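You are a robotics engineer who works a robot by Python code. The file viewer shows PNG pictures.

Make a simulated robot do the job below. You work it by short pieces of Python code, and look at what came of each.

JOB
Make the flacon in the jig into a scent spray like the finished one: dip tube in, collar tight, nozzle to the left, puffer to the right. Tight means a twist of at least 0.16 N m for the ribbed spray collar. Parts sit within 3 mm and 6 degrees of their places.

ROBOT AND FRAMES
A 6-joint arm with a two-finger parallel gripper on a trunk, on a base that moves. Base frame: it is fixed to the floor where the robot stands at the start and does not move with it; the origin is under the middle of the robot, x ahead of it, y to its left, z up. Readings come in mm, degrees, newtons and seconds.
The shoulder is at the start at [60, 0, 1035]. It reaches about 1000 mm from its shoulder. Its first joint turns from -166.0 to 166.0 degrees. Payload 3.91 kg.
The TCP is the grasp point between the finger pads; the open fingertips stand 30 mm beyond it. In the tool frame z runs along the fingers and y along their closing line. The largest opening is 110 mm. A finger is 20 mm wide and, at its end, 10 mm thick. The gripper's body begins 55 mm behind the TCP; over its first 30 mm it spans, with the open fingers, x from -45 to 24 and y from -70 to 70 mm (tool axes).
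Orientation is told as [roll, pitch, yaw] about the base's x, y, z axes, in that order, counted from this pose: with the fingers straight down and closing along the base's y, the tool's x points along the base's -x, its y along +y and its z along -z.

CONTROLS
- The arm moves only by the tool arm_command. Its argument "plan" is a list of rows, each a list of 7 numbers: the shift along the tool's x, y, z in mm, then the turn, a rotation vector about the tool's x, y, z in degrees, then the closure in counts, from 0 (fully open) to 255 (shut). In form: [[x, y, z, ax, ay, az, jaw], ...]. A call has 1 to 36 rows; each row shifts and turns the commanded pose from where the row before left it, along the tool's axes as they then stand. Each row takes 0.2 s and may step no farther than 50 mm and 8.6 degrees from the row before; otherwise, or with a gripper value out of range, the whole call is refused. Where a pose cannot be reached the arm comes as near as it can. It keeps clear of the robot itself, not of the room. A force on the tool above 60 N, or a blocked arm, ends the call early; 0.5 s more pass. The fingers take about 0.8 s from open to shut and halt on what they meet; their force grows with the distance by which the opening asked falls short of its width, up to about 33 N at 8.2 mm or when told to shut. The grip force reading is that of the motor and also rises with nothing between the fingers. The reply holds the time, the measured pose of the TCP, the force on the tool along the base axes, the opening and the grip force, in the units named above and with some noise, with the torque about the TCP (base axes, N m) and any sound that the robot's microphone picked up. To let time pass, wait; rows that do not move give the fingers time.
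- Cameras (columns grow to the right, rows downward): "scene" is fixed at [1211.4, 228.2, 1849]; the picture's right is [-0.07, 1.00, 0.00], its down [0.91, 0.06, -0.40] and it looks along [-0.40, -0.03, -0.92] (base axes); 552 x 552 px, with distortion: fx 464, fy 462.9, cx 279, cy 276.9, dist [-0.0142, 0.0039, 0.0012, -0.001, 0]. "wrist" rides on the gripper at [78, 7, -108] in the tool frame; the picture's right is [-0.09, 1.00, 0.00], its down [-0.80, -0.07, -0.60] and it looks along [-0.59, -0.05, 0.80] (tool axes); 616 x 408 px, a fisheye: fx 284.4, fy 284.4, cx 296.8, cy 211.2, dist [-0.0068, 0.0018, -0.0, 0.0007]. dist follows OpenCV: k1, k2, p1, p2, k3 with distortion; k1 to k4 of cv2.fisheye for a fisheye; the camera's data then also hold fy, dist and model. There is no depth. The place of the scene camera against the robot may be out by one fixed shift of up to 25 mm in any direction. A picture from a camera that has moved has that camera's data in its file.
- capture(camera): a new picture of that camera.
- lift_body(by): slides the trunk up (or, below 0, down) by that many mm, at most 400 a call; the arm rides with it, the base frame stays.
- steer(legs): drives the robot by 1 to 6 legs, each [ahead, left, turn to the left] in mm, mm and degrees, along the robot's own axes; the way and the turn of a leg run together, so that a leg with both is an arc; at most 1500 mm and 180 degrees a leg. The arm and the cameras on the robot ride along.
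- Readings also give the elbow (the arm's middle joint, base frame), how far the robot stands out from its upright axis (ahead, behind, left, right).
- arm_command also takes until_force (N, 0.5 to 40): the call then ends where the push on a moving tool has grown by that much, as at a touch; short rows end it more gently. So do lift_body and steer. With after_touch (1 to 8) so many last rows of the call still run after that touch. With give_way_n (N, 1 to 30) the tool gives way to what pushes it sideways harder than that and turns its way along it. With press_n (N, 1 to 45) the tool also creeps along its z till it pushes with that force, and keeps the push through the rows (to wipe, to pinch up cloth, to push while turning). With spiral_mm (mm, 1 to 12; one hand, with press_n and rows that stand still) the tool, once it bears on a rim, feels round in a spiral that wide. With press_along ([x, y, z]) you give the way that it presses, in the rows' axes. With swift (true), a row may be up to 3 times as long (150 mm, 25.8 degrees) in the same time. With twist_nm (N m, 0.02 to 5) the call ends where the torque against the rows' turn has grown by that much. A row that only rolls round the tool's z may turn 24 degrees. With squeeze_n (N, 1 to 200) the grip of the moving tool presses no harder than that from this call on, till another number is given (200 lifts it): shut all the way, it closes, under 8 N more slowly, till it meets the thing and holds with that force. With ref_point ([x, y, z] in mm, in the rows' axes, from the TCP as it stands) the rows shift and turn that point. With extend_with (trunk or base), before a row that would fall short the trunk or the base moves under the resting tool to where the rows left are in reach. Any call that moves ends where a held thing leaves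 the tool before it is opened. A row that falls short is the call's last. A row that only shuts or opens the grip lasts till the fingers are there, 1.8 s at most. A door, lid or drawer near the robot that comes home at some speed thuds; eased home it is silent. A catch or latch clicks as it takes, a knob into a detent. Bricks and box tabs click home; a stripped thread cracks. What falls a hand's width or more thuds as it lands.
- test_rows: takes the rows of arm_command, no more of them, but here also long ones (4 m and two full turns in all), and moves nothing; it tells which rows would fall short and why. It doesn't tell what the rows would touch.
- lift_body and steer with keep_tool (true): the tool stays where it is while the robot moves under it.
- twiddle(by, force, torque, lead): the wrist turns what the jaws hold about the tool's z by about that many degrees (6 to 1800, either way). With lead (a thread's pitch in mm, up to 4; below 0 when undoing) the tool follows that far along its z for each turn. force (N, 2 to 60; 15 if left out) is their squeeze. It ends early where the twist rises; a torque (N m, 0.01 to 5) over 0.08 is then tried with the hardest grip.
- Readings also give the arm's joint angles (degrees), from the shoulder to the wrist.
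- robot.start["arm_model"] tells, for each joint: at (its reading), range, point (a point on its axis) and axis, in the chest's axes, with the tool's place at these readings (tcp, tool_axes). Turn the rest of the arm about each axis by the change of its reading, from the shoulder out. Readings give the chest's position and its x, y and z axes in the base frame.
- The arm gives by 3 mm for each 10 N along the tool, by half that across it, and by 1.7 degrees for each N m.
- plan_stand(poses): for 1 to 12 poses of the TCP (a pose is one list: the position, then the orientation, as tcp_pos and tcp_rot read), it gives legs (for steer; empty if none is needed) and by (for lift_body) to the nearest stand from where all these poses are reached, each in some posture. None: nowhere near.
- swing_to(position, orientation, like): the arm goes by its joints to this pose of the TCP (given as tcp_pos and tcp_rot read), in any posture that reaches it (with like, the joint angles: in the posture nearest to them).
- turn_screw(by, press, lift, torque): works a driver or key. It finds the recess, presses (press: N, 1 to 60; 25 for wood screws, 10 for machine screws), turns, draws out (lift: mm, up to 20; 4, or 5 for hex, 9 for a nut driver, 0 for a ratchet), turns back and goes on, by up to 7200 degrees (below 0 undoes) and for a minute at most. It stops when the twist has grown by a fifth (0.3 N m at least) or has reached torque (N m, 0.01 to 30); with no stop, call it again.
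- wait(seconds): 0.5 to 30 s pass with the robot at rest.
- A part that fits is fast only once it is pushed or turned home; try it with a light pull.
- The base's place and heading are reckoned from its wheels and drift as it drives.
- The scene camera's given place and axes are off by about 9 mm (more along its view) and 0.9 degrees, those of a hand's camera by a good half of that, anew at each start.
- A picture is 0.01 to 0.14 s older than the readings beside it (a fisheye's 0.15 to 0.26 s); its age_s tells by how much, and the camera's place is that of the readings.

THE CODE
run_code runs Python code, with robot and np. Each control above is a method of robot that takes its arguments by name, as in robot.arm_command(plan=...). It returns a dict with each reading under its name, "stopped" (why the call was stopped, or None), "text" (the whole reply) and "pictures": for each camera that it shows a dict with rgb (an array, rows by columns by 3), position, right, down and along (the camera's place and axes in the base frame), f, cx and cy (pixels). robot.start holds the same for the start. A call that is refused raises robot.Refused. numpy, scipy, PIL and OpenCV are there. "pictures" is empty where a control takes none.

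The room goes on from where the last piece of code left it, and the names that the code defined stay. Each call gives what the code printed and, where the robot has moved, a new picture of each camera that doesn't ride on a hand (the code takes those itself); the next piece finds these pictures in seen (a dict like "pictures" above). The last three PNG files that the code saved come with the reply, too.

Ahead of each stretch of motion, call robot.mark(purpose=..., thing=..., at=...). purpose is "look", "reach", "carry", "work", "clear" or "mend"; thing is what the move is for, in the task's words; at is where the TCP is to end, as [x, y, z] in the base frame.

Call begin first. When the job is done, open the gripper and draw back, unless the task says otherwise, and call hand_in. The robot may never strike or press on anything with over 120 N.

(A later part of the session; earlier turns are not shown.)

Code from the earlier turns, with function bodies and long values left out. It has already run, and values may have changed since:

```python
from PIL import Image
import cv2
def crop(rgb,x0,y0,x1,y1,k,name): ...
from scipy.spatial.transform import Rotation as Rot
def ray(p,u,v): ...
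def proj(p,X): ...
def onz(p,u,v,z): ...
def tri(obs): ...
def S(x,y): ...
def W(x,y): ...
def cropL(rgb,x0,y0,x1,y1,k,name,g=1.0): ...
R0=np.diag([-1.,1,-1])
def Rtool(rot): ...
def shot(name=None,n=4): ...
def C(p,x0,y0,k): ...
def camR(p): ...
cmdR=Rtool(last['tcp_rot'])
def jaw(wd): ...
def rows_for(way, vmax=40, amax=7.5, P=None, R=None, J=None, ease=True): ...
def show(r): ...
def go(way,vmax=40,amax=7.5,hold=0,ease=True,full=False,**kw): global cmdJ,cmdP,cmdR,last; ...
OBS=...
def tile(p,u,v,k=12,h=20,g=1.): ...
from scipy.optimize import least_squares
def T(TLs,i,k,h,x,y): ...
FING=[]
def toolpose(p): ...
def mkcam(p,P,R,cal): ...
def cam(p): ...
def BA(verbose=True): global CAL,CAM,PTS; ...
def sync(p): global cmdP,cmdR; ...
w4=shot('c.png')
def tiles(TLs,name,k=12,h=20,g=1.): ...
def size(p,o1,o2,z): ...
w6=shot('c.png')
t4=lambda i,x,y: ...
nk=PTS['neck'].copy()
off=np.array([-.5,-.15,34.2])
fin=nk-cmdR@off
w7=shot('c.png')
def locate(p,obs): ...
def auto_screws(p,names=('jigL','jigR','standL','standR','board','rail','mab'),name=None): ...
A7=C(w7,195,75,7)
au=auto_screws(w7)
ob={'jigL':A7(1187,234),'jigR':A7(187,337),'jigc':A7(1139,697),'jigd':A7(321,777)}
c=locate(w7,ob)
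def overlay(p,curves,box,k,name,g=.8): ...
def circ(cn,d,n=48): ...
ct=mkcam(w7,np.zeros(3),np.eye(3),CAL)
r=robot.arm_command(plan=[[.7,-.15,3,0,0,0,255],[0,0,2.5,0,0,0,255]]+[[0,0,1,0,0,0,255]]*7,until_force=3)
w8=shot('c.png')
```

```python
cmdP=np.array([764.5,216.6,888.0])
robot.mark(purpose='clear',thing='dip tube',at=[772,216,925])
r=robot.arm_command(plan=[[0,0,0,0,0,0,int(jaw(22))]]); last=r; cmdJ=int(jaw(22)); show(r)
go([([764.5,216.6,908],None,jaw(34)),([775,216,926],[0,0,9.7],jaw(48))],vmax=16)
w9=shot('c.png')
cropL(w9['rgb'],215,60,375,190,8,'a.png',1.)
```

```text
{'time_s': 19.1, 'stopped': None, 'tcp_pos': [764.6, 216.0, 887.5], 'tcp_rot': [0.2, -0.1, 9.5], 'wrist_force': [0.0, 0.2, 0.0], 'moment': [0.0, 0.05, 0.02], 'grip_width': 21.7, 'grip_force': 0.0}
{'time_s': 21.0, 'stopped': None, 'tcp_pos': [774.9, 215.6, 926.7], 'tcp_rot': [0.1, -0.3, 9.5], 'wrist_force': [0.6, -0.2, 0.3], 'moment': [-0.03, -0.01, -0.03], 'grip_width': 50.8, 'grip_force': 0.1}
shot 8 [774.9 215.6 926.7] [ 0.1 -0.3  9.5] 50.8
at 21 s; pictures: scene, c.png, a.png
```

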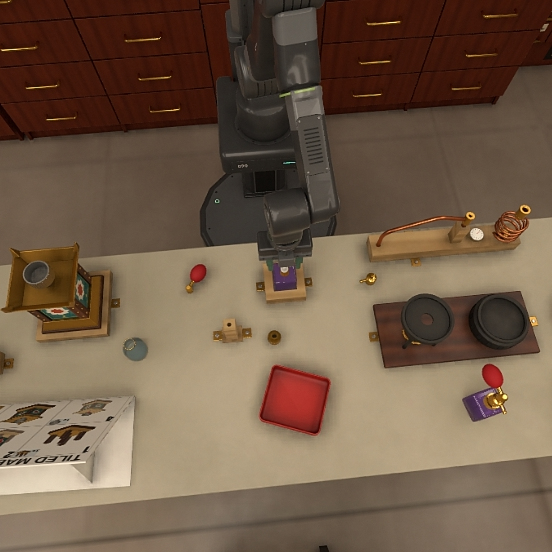

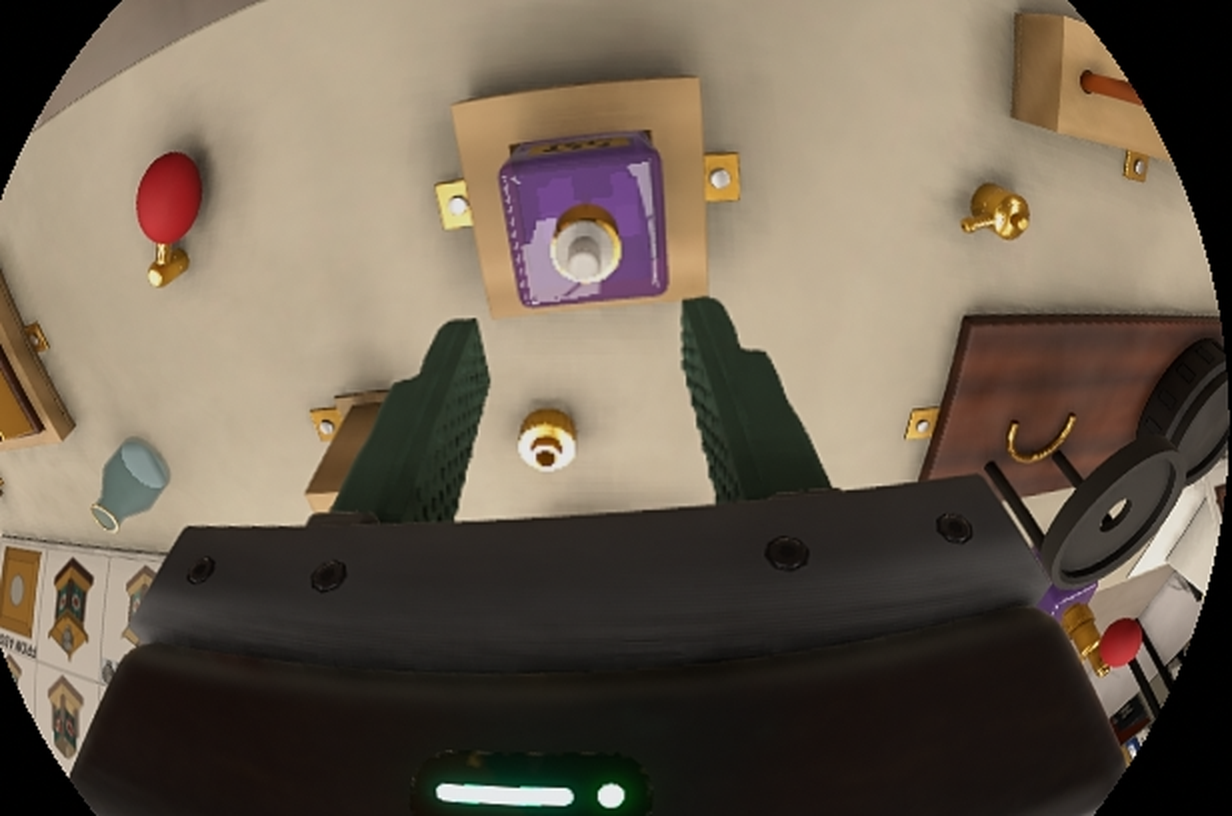

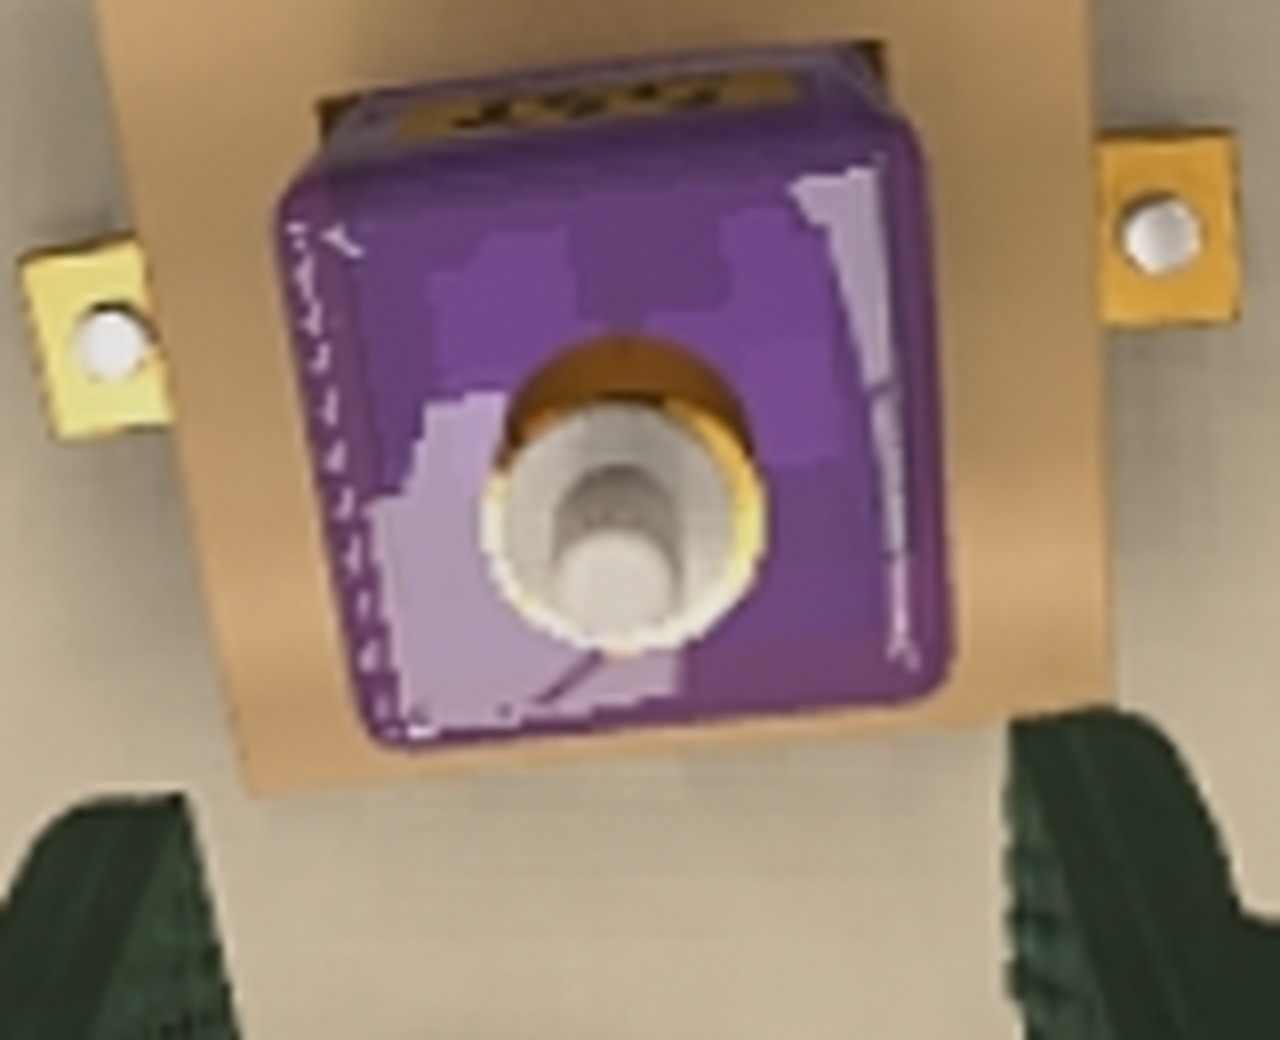

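```python
A9=C(w9,215,60,8)
ob=auto_screws(w9); print(ob.keys()); ob.update(jigL=A9(1162,236),jigR=A9(112,343),jigd=A9(249,798))
c=locate(w9,ob)
print('stem top',onz(c,*A9(615,588)[1:],870.3),'flange',onz(c,*A9(617,518)[1:],856.4),'neck',onz(c,*A9(624,524)[1:],854.4))
cropL(w9['rgb'],515,285,580,345,16,'a.png',.8)
co=PTS['collar']
c4=cam(w4)
overlay(w4,[(c4,circ(co,18.2),(255,0,0)),(c4,circ(co-[0,0,9],18.2),(255,0,0)),(c4,circ(co-[0,0,9],30),(0,255,0)),(c4,circ(co-[0,0,26],30),(0,255,255))],(390,110,445,165),16,'b.png')
overlay(w9,[(c,circ(co,18.2),(255,0,0)),(c,circ(co-[0,0,9],18.2),(255,0,0)),(c,circ(co-[0,0,9],30),(0,255,0)),(c,circ(co-[0,0,26],30),(0,255,255))],(250,197,298,245),18,'c.png')
```

```text
dict_keys(['jigL', 'jigR'])
d [-0.27  0.92 -0.32  0.06  0.02 -0.01] res [ 0.1  0.   0.1  0.1  0.  -0.2]
P [775.67 216.18 926.53] [ 0.18 -0.29  9.54]
stem top [764.94274033 215.77000274 870.3       ] flange [764.17757892 215.70176668 856.4       ] neck [765.32247511 216.30402698 854.4       ]
at 21 s; pictures: a.png, b.png, c.png
```

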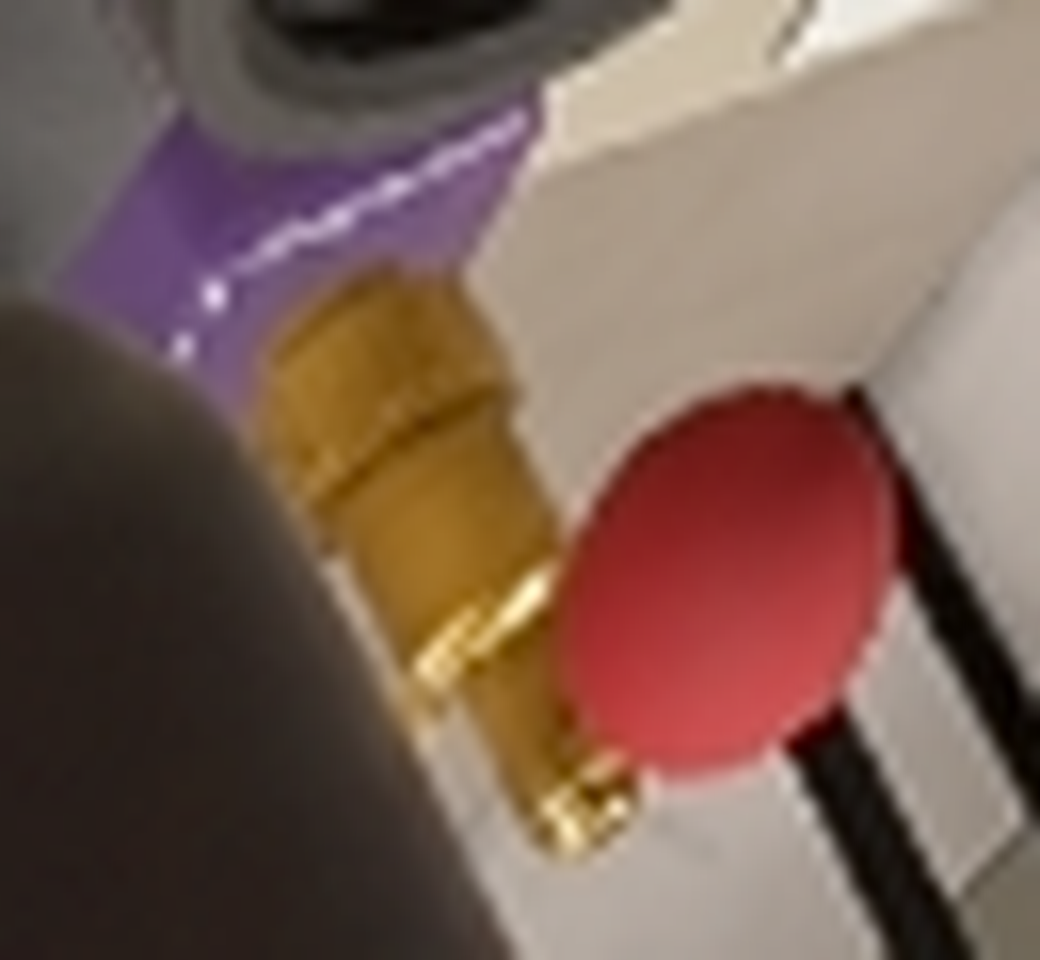

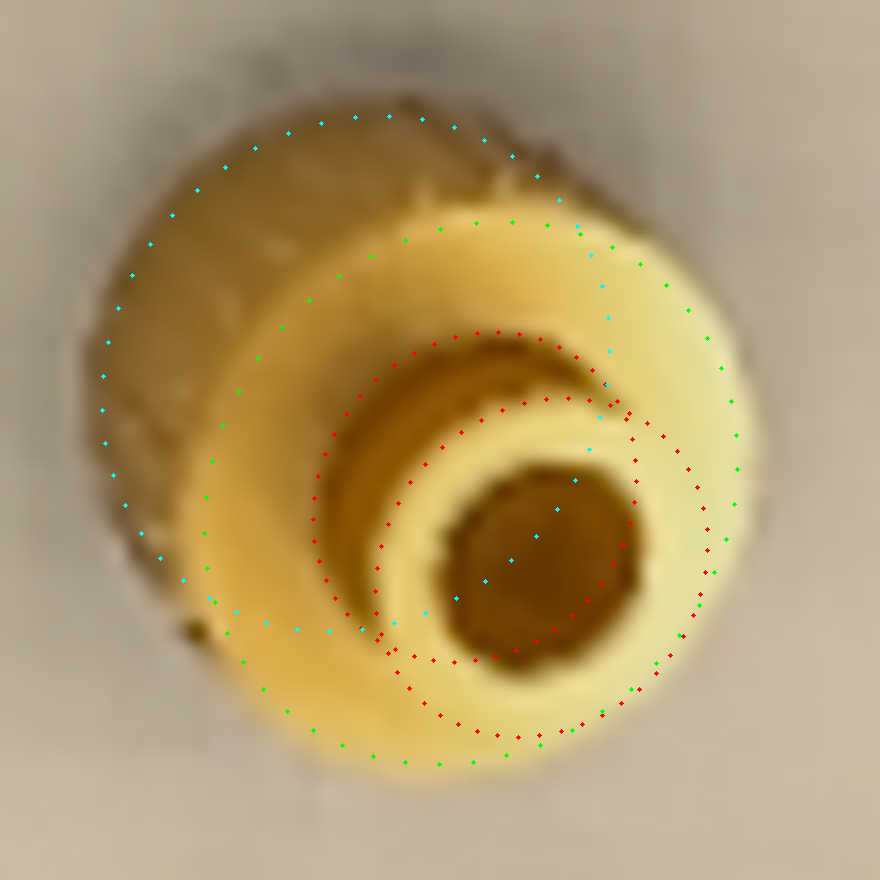

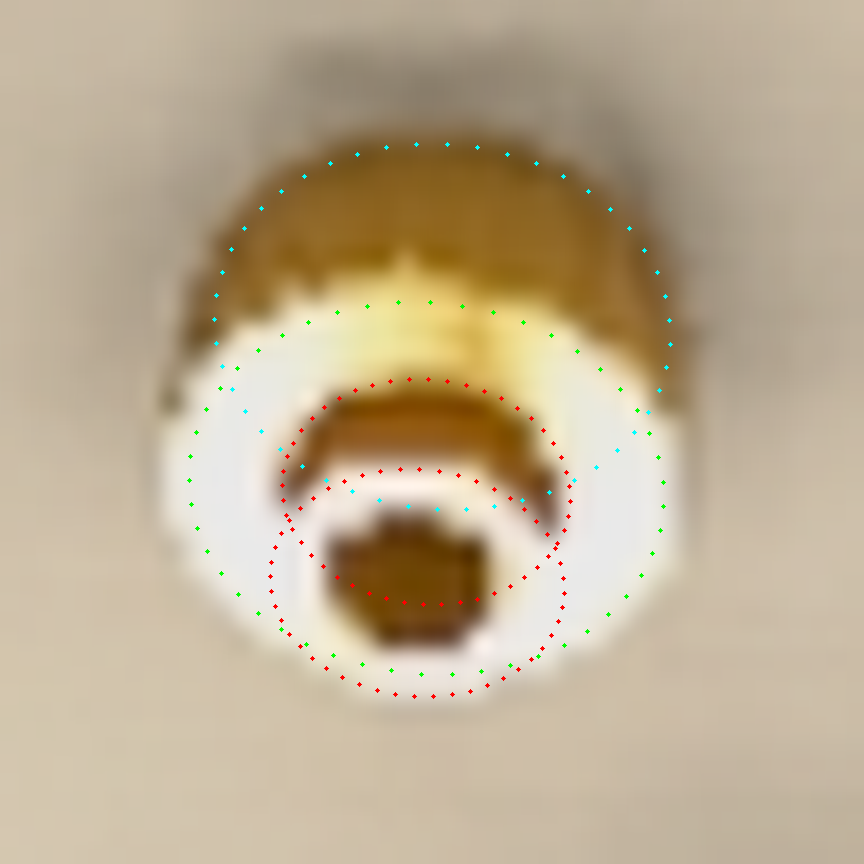

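```python
sync(w9)
co=PTS['collar'].copy()
robot.mark(purpose='reach',thing='ribbed spray collar',at=[float(co[0]),float(co[1]),793])
go([([850,208,915],[0,0,9.7],jaw(46)),([900,203,870],None,None),([co[0],co[1],835],None,None),([co[0],co[1],794],None,None)],vmax=28,hold=1)
w10=shot('c.png')
cropL(w10['rgb'],225,100,365,220,9,'a.png',.8)
```

```text
{'time_s': 23.4, 'stopped': None, 'tcp_pos': [907.4, 202.7, 792.6], 'tcp_rot': [-0.4, 0.1, 10.0], 'wrist_force': [-0.8, 0.3, 0.8], 'moment': [-0.02, -0.01, 0.02], 'grip_width': 45.5, 'grip_force': 0.1}
shot 9 [907.4 202.7 792.6] [-0.4  0.1 10. ] 45.5
at 23 s; pictures: scene, c.png, a.png
```

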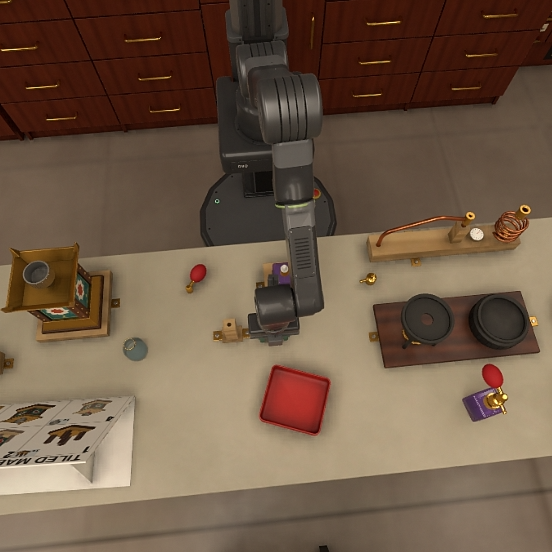

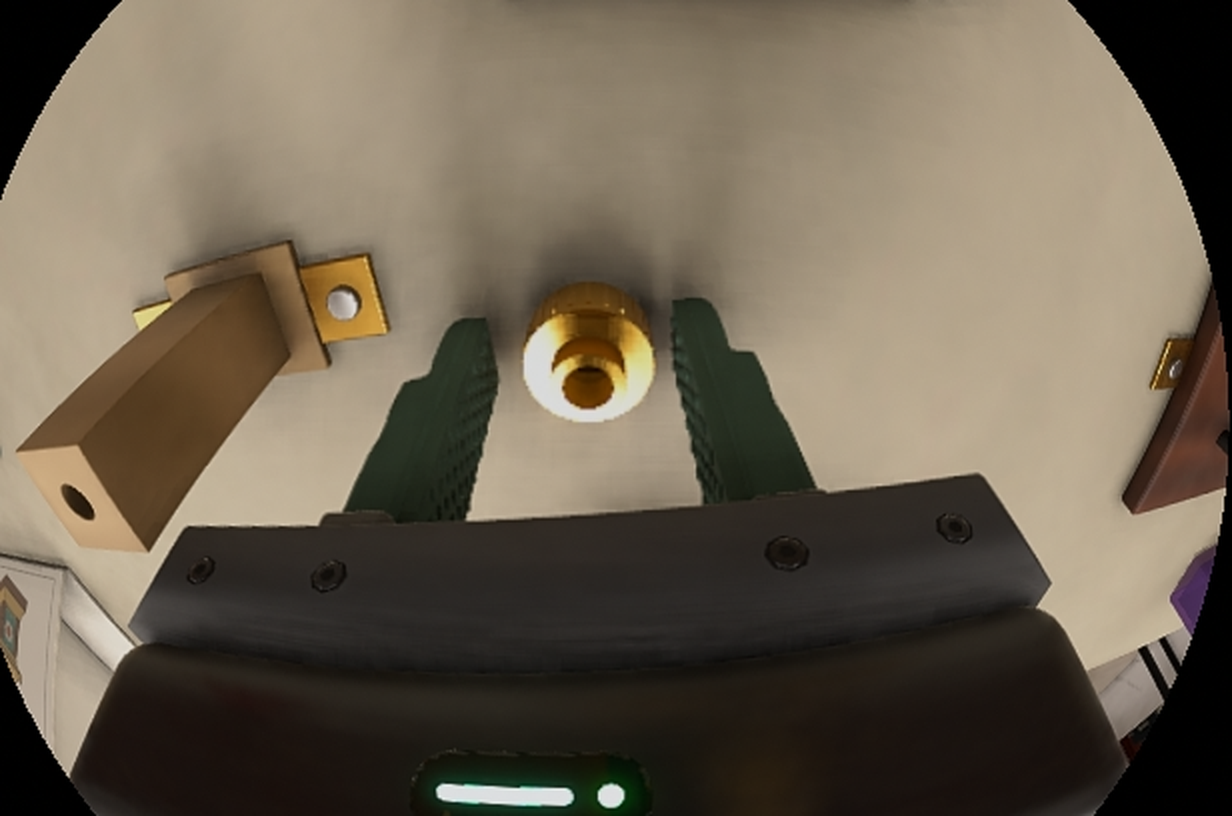

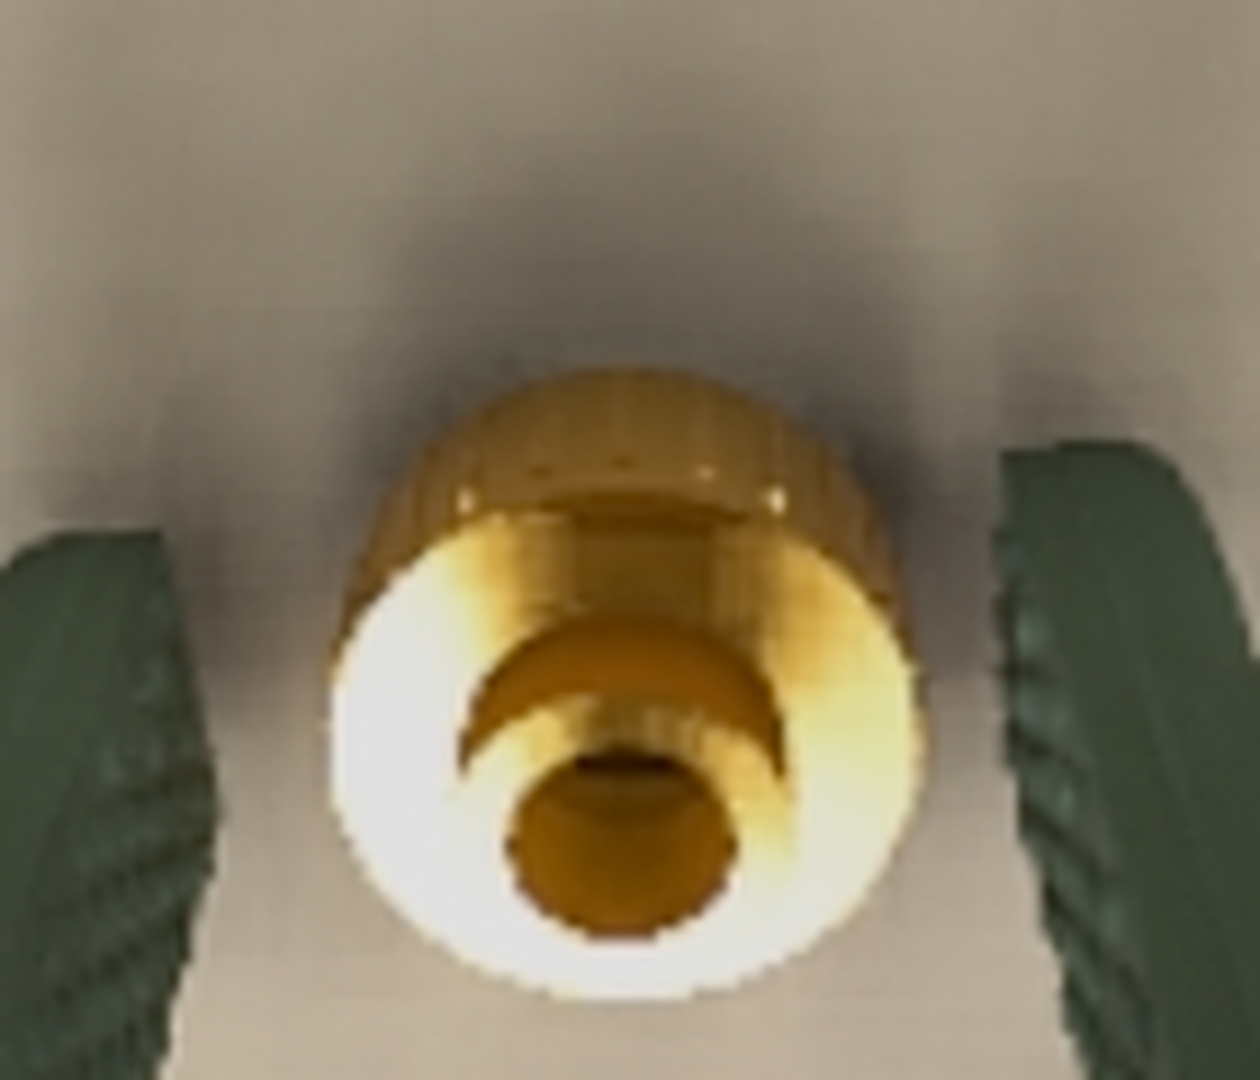

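```python
A10=C(w10,225,100,9);W10=C(w10,0,0,2)
OBS['collar']+=[A10(622,845)];OBS['standL']+=[W10(343.5,303)];OBS['board']+=[W10(1176,369)]
OBS['st1']+=[W10(17,452)];OBS['st2']+=[W10(78,445)];OBS['st3']+=[W10(148,551)]
OBS['collar']+=[C(w9,250,197,18)(408,580)];OBS['jigL']+=[A9(1162,236)];OBS['jigR']+=[A9(112,343)];OBS['jigd']+=[A9(249,798)];OBS['standR']+=[C(w9,0,0,2)(326.5,427)];OBS['board']+=[C(w9,0,0,2)(922,426)];OBS['rail']+=[C(w9,0,0,2)(1139,167)]
FING+=[(A10(162,531),1,-1),(A10(1000,453),1,1),(A10(219,825),-1,-1)]
BA()
c=cam(w10); print(c['P'],Rot.from_matrix(c['R']@R0).as_euler('xyz',degrees=True))
co=PTS['collar']; print('collar top in tool',c['R'].T@(co-c['P']))
overlay(w10,[(c,circ(co,18.2),(255,0,0)),(c,circ(co,11.5),(255,0,0)),(c,circ(co-[0,0,9],18.2),(255,0,0)),(c,circ(co-[0,0,9],32),(0,255,0)),(c,circ(co-[0,0,26],32),(0,255,255))],(255,135,335,218),12,'b.png')
```

```text
cal [-9.99  2.59  6.79  0.63 -0.19  0.38  9.69  0.98] sd [0.47 0.25 0.68 0.14 0.09 0.09 0.11 0.18] cost 58.9
[[-0.74 -0.08  0.41 -0.06  0.06 -0.06]
 [ 0.32  1.1  -1.21  0.12 -0.   -0.01]
 [ 0.83  0.07  0.15 -0.03 -0.03 -0.  ]
 [-0.27  0.92 -0.31  0.07  0.01  0.05]
 [ 0.9  -0.06 -0.81  0.02 -0.08 -0.03]
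 [-0.75 -0.63  0.59 -0.06  0.11  0.07]
 [-0.15 -1.39  0.89 -0.04 -0.04 -0.02]]
[('st1', [0.13, 0.84]), ('st3', [-0.36, -0.62]), ('jigb', [-0.62, -0.39]), ('f', [-0.08, 0.61]), ('f', [0.09, -0.83]), ('f', [0.41, -1.06])]
neck [764.8 216.6 854. ] [0.5 0.4 1.2]
jigL [753.9 277.7 763.3] [0.6 0.4 1. ]
jigR [775.5 155.3 763.3] [0.6 0.5 1. ]
board [886.7 444.  763.3] [0.8 0.7 1. ]
rail [675.9 557.2 763.3] [0.9 0.8 1. ]
stem [907.   99.6 856.4] [0.6 0.4 1. ]
flange [906.8  99.5 842.3] [0.6 0.4 1. ]
standL [900.4 135.9 763.1] [0.6 0.4 1. ]
collar [909.1 202.7 784.5] [0.6 0.4 1. ]
mab [ 848.7 -204.2  763.1] [0.9 1.6 1. ]
standR [913.1  62.9 763.4] [0.7 0.5 1. ]
st1 [896.2  83.8 839.9] [0.6 0.4 0.9]
st2 [891.3 110.7 840.1] [0.5 0.4 0.9]
st3 [917.9 115.5 840.2] [0.6 0.4 0.9]
jigc [804.5 274.6 790.6] [0.6 0.4 0.9]
jigd [822.3 176.  790.8] [0.5 0.4 0.9]
jiga [724.4 159.1 790.6] [0.6 0.5 1. ]
jigb [706.6 257.  790.4] [0.6 0.5 1. ]
[907.93363337 200.98475165 793.93798335] [-0.41384936  0.03354003  9.99026967]
collar top in tool [-1.4513873   1.60192026  9.44451333]
at 23 s; pictures: b.png
```

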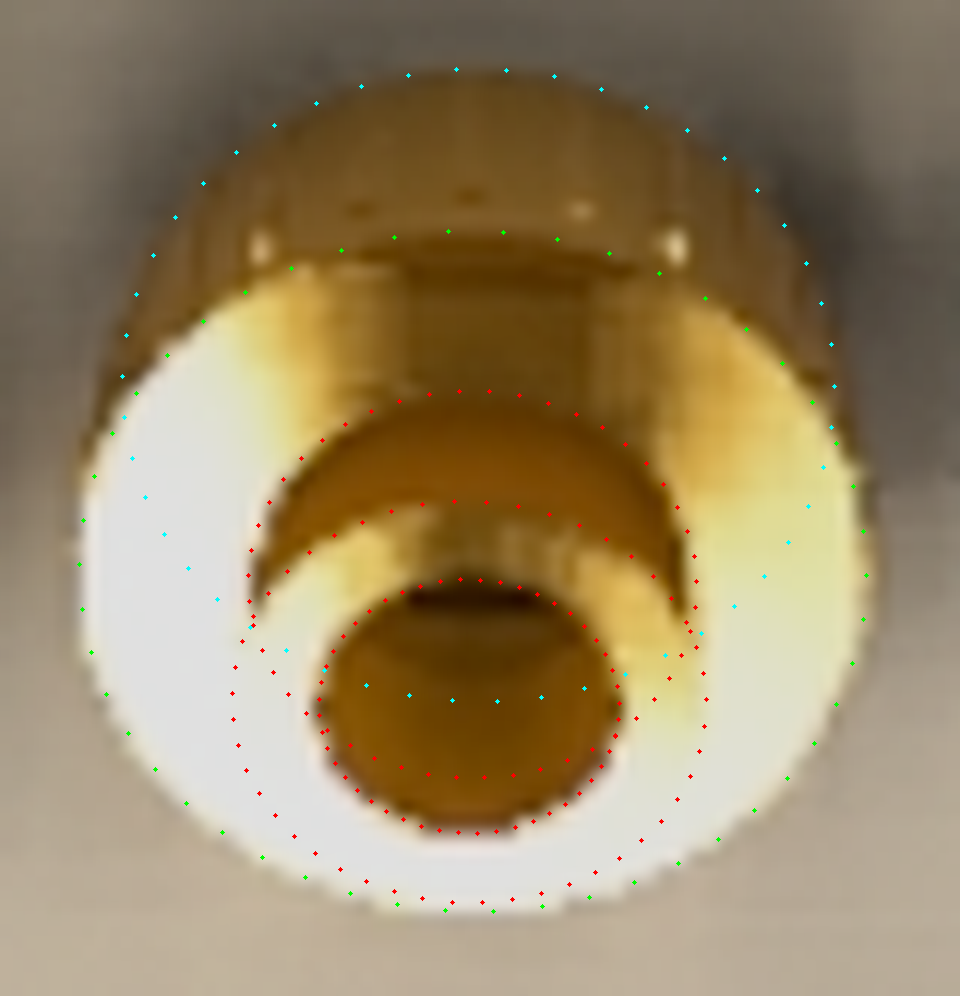

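```python
sync(w10)
tgt=np.array([co[0],co[1],791.4])
robot.mark(purpose='reach',thing='ribbed spray collar',at=[float(v) for v in tgt])
rows,P,R,J=rows_for([(tgt,[0,0,9.9],jaw(40))])
rows+=[[0,0,0,0,0,0,int(jaw(38))],[0,0,0,0,0,0,255]]
r=robot.arm_command(plan=rows,squeeze_n=30); last=r; cmdP,cmdR,cmdJ=P,R,255
print(r['text'])
w11=shot('c.png')
ct=mkcam(w11,np.zeros(3),np.eye(3),CAL)
def collar_overlay(p,x=0,y=0,z=6.9,name='b.png',extra=[],box=(255,135,335,218),k=12):
    o=np.array([x,y,z]); overlay(p,[(ct,circ(o,18.2),(255,0,0)),(ct,circ(o,11.5),(255,0,0)),(ct,circ(o+[0,0,9],18.2),(255,0,0)),(ct,circ(o+[0,0,9],32),(0,255,0)),(ct,circ(o+[0,0,26],32),(0,255,255))]+extra,box,k,name)
collar_overlay(w11)
```

```text
time_s: 24.6
tcp_pos: [908.8, 203.5, 790.6]
tcp_rot: [0.1, 0.1, 10.0]
wrist_force: [0.8, 0.3, -0.4]
mean force: [-0.25, 0.06, 0.25]
moment: [0.02, 0.0, 0.0]
grip_width: 30.7
grip_force: 32.7
joint angles: [-3.8, 62.7, 0.0, 69.7, 0.1, 47.7, 3.3]
elbow: [667.6, 212.9, 1273.6]
joints allow a turn about the tool's z of: [170.0, -170.0]
trunk travel left (down, up): [-450.0, 90.0]
robot x, y, heading: [254.9, 117.5, 9.7]
stands out: [701.0, 280.0, 280.0, 280.0]
chest position: [260.1, 118.8, 1034.8]
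chest axes: [[0.9859, 0.1676, -0.0019], [-0.1676, 0.9859, -0.0001], [0.0018, 0.0004, 1.0]]
shot 10 [908.8 203.5 790.6] [ 0.1  0.1 10. ] 30.7
at 25 s; pictures: scene, c.png, b.png
```

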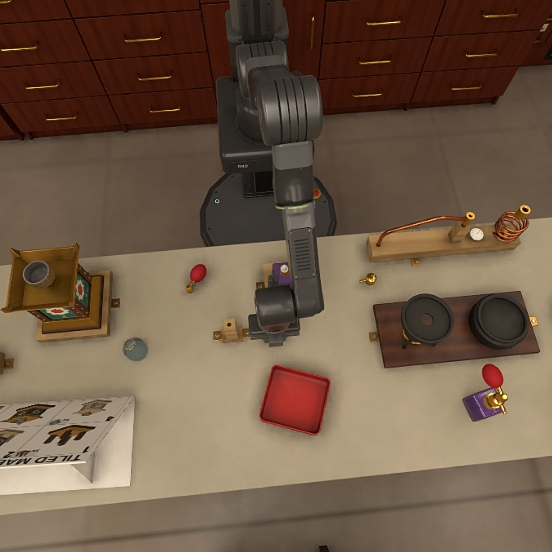

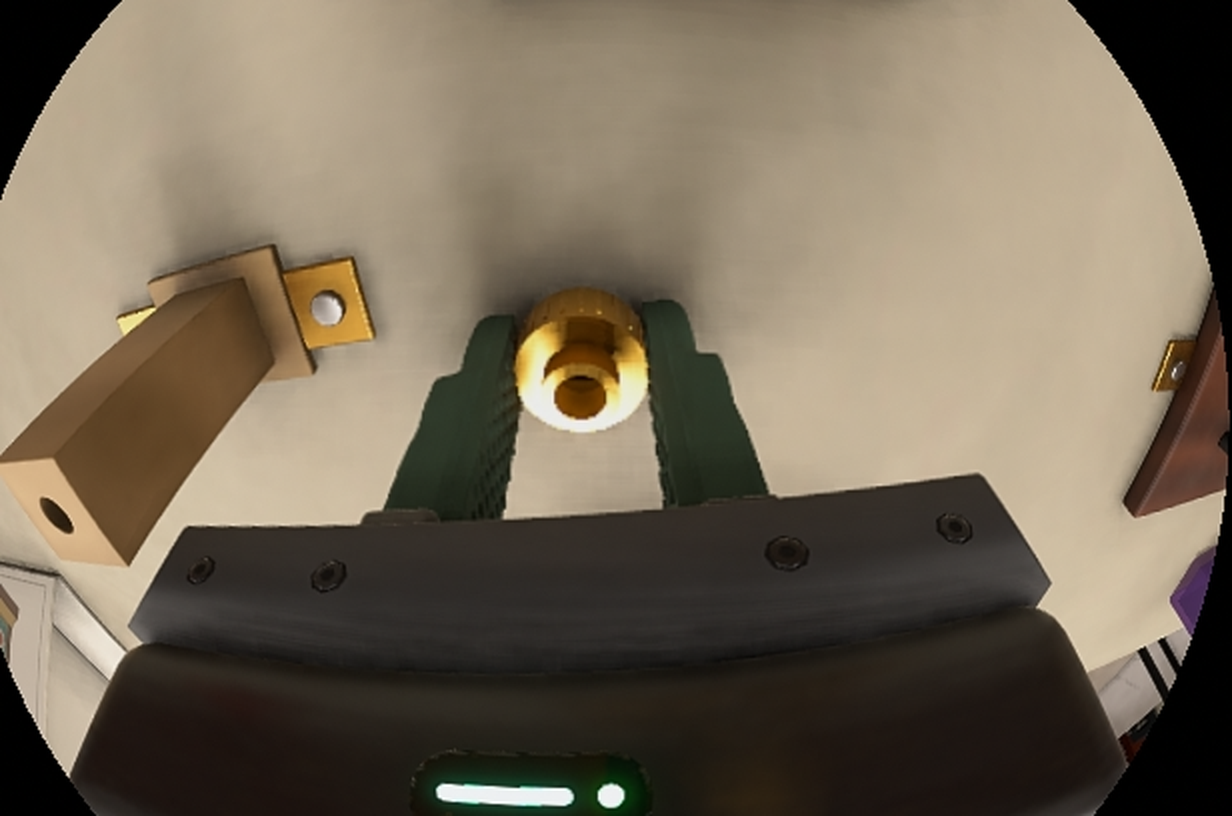

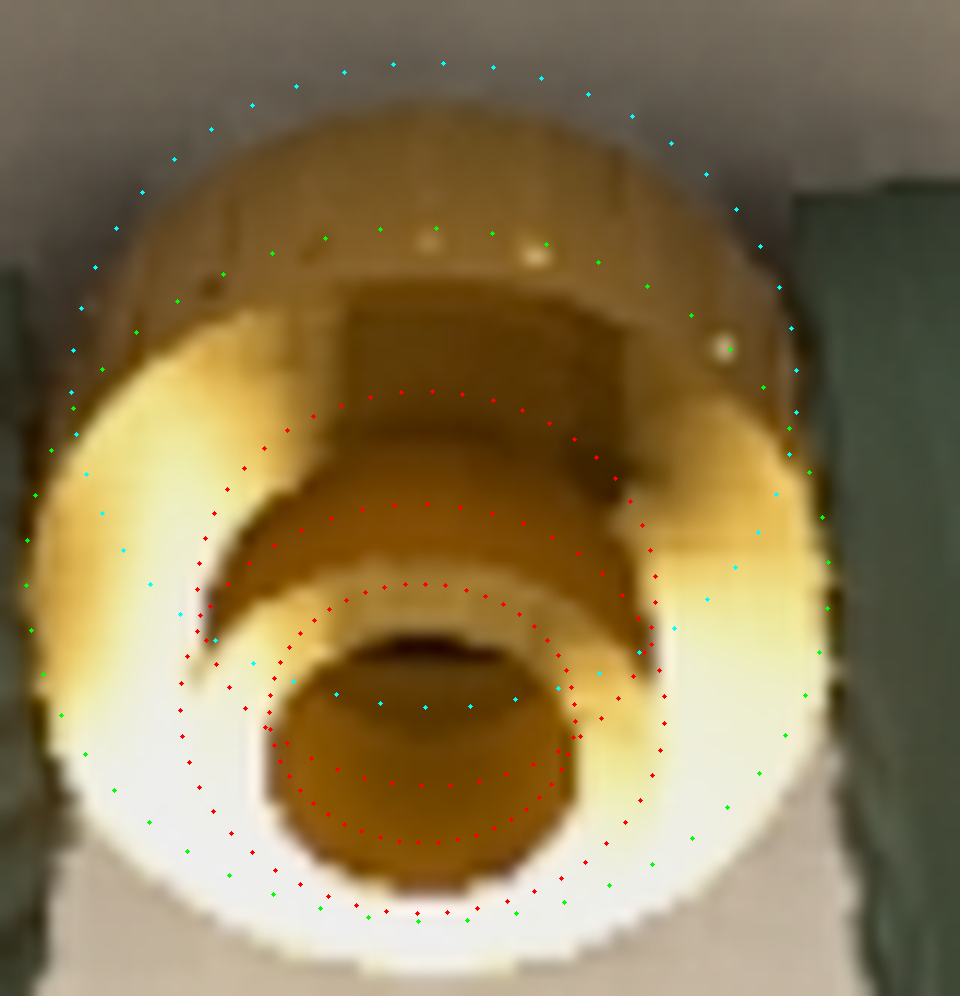

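```python
W11=C(w11,0,0,2);B11=C(w11,255,135,12)
c=locate(w11,{'standL':W11(327.5,308),'st2':W11(53,457),'st3':W11(129,565),'board':W11(1178,370)})
print('bore top base',onz(c,*B11(422,766)[1:],784.5), 'old',co)
for z in (5,6,7): print(z,onz(ct,*B11(422,766)[1:],z), 'bottom near edge',onz(ct,*B11(435,101)[1:],z+26),'top near',onz(ct,*B11(435,280)[1:],z+9),'top far',onz(ct,*B11(425,972)[1:],z+9))
collar_overlay(w11,-1.8,0,6)
```

```text
d [-0.6  -0.12 -1.03 -0.02 -0.02  0.04] res [ 0.1 -0.   0.4 -0.  -0.5  0.1 -0.  -0.1]
P [908.87 203.2  789.43] [ 0.08  0.13 10.02]
bore top base [909.79678046 203.32128895 784.5       ] old [909.09150107 202.74598583 784.48129777]
5 [-0.99041796 -0.05732001  5.        ] bottom near edge [14.92239438  1.68650702 31.        ] top near [14.58454418  1.94516825 14.        ] top far [-17.15347383  -1.88697482  14.        ]
6 [-1.64004949 -0.14813104  6.        ] bottom near edge [14.52086836  1.62674329 32.        ] top near [14.12084048  1.87883139 15.        ] top far [-17.89264567  -1.98657253  15.        ]
7 [-2.28968103 -0.23894206  7.        ] bottom near edge [14.11934235  1.56697956 33.        ] top near [13.65713678  1.81249454 16.        ] top far [-18.63181751  -2.08617023  16.        ]
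at 25 s; pictures: b.png
```

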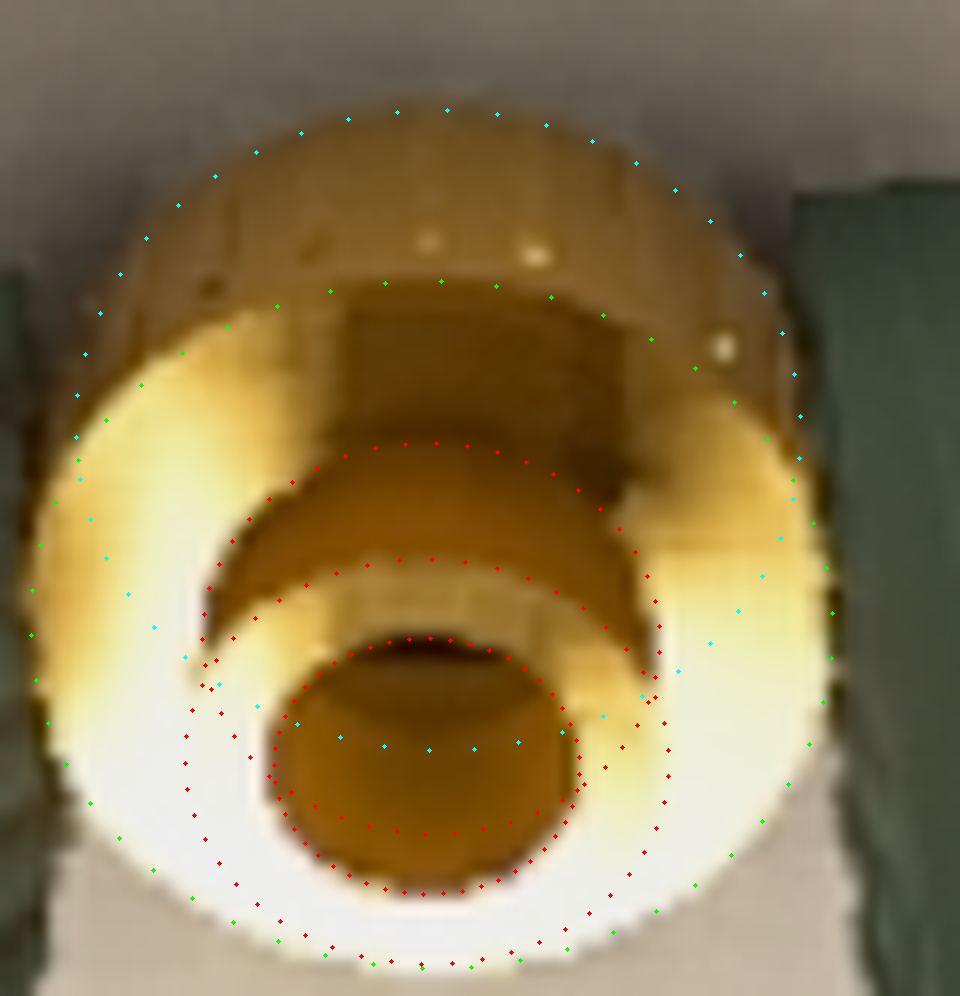

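```python
sync(w11)
nk=np.array([765.0,216.4,854.0])
offC=np.array([-1.1,0,31.2])
Rt=Rtool([0,0,178])
above=nk+[0,0,24]-Rt@offC
robot.mark(purpose='carry',thing='ribbed spray collar',at=[float(v) for v in above])
go([([908.9,203,812],[0,0,12],None),([895,204,875],[0,0,60],None),([850,209,915],[0,0,110],None),([790,214,920],[0,0,160],None),(above,[0,0,178],None)],vmax=25,amax=8.0,hold=2,full=True)
w12=shot('c.png')
cropL(w12['rgb'],195,65,395,225,6,'a.png',.8)
```

```text
time_s: 29.8
tcp_pos: [767.3, 218.5, 909.8]
tcp_rot: [0.2, 0.1, 177.5]
wrist_force: [-0.7, 0.2, 0.5]
mean force: [-0.01, 0.09, -0.55]
moment: [0.05, -0.01, 0.01]
grip_width: 30.6
grip_force: 32.8
joint angles: [-9.8, 38.4, 0.0, 95.6, -0.1, 45.9, -157.8]
elbow: [534.3, 204.7, 1402.1]
joints allow a turn about the tool's z of: [330.0, -10.0]
trunk travel left (down, up): [-450.0, 90.0]
robot x, y, heading: [254.9, 117.5, 9.7]
stands out: [619.0, 280.0, 280.0, 280.0]
chest position: [261.2, 117.8, 1035.1]
chest axes: [[0.9859, 0.1676, -0.0012], [-0.1676, 0.9859, -0.0002], [0.0011, 0.0004, 1.0]]
shot 11 [767.3 218.5 909.8] [2.000e-01 1.000e-01 1.775e+02] 30.6
at 30 s; pictures: scene, c.png, a.png
```

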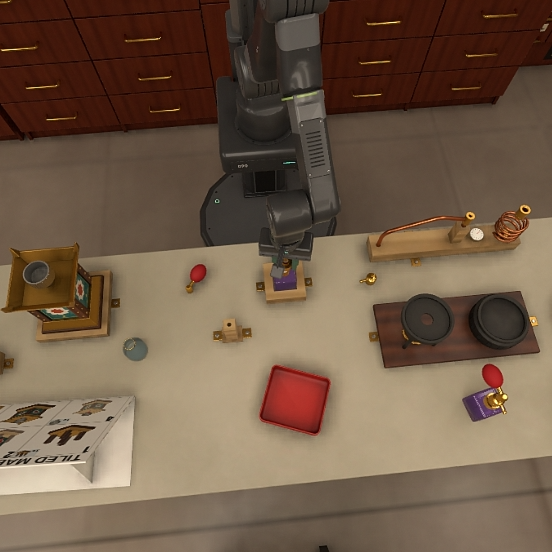

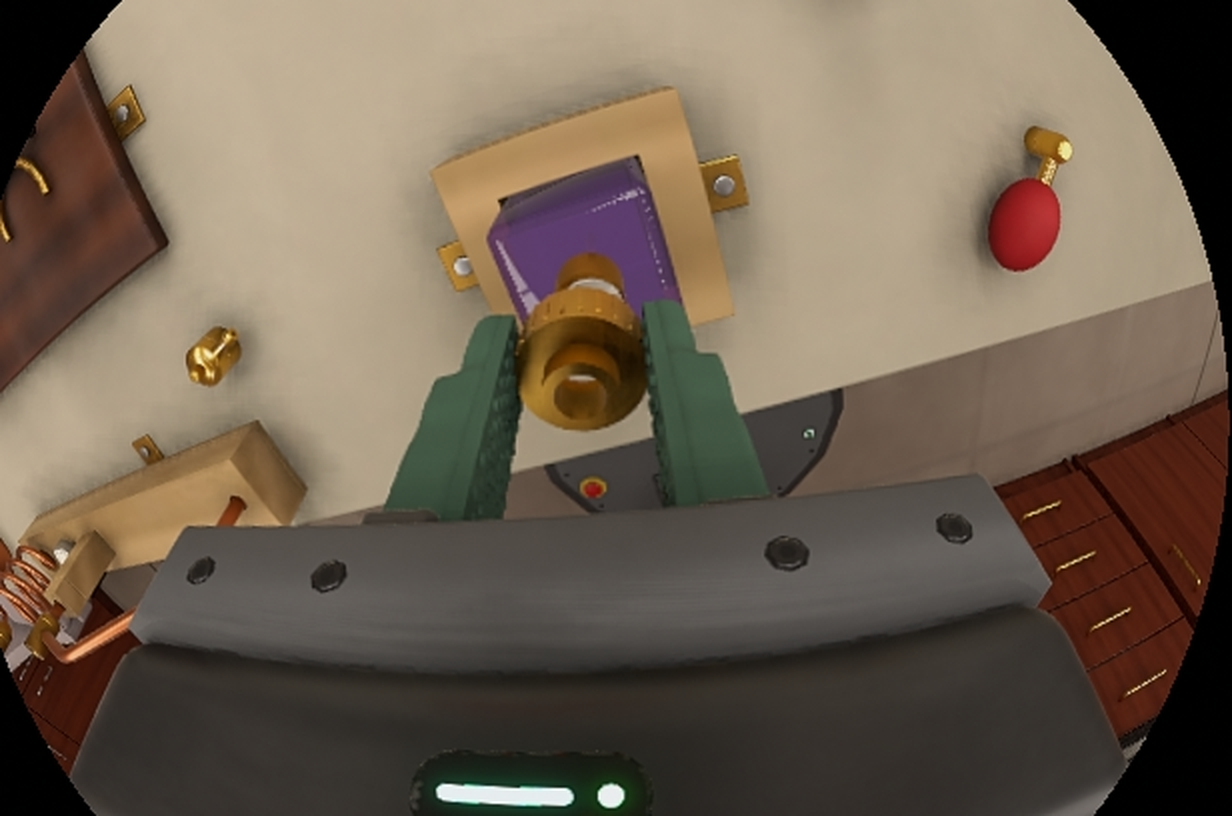

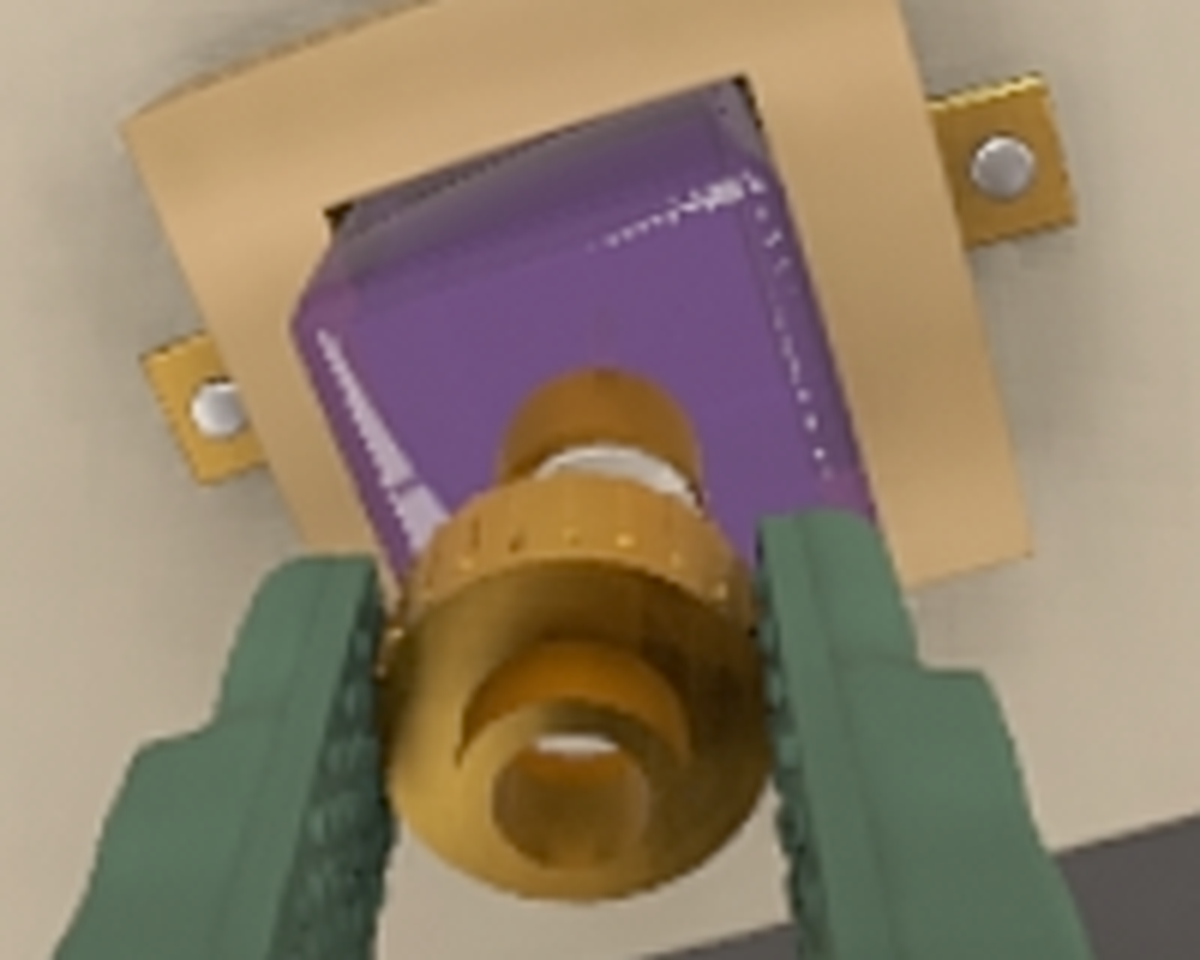

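```python
A12=C(w12,195,65,6);W12=C(w12,0,0,2)
TL5=[(w12,61,56),(w12,73,225),(w12,337,44),(w12,107,178),(w12,525,75),(w12,512,112)]
tiles(TL5,'a.png',10,25)
OBS['jigR']+=[A12(1003,166)];OBS['jigL']+=[A12(219,408)];OBS['jigc']+=[A12(120,126)];OBS['jiga']+=[A12(1033,553)]
OBS['board']+=[W12(122,113)];OBS['rail']+=[W12(145,451)]
BA()
c=cam(w12); print(c['P'],Rot.from_matrix(c['R']@R0).as_euler('xyz',degrees=True))
ct=mkcam(w12,np.zeros(3),np.eye(3),CAL)
nk=PTS['neck'].copy(); print('neck in tool',c['R'].T@(nk-c['P']))
for z in (5,6): print(z,onz(ct,*A12(570,803)[1:],z))
collar_overlay(w12,-1.1,0,5.2,extra=[(c,circ(nk,22.2),(255,0,255)),(c,circ(nk-[0,0,17],22.2),(255,0,255))],box=(250,120,335,220),k=11)
```

```text
cal [-9.83  2.65  7.44  0.45 -0.21  0.4   9.66  0.87] sd [0.4  0.22 0.48 0.1  0.08 0.08 0.1  0.15] cost 63.3
[[-0.93 -0.12  0.29 -0.05  0.09 -0.06]
 [ 0.2   1.02 -1.18  0.13  0.01 -0.01]
 [ 0.73  0.03  0.06 -0.02 -0.01 -0.  ]
 [-0.27  0.96 -0.34  0.07  0.02  0.05]
 [-0.24  0.26 -0.03  0.05  0.06 -0.  ]
 [ 0.87 -0.16 -0.71  0.02 -0.09 -0.03]
 [-0.59 -0.73  0.74 -0.06  0.1   0.07]
 [ 0.25 -1.44  1.19 -0.04 -0.04 -0.02]]
[('st1', [0.13, 0.84]), ('jigd', [0.64, 0.43]), ('jigb', [-0.65, -0.39]), ('f', [0.12, -0.87]), ('f', [0.49, -1.1])]
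neck [765.2 216.6 853.5] [0.4 0.4 1.1]
jigL [754.5 277.8 763. ] [0.4 0.4 0.8]
jigR [776.1 155.3 762.9] [0.4 0.4 0.8]
board [887.5 444.2 763. ] [0.6 0.6 0.8]
rail [676.8 557.  762.8] [0.8 0.8 0.8]
stem [907.3  99.5 856.1] [0.5 0.4 0.9]
flange [907.2  99.4 842.1] [0.5 0.4 0.9]
standL [901.1 135.8 762.8] [0.4 0.4 0.8]
collar [909.8 202.7 784.2] [0.5 0.4 0.9]
mab [ 849.1 -204.1  762.8] [0.8 1.4 0.9]
standR [913.8  62.8 763.1] [0.5 0.5 0.9]
st1 [896.5  83.7 839.7] [0.5 0.4 0.8]
st2 [891.7 110.6 839.8] [0.4 0.4 0.8]
st3 [918.3 115.4 840. ] [0.5 0.4 0.8]
jigc [805.2 274.5 790. ] [0.4 0.4 0.7]
jigd [822.9 175.9 790.2] [0.4 0.3 0.8]
jiga [724.9 159.1 790. ] [0.4 0.4 0.8]
jigb [707.2 257.  789.8] [0.5 0.5 0.8]
[767.0979589  218.04919112 910.71748622] [ 8.76489819e-02 -2.11500321e-02  1.77455586e+02]
neck in tool [-1.81650671  1.44214237 57.26681547]
5 [-0.88514425 -0.09747435  5.        ]
6 [-1.53936796 -0.18980799  6.        ]
at 30 s; pictures: a.png, b.png
```

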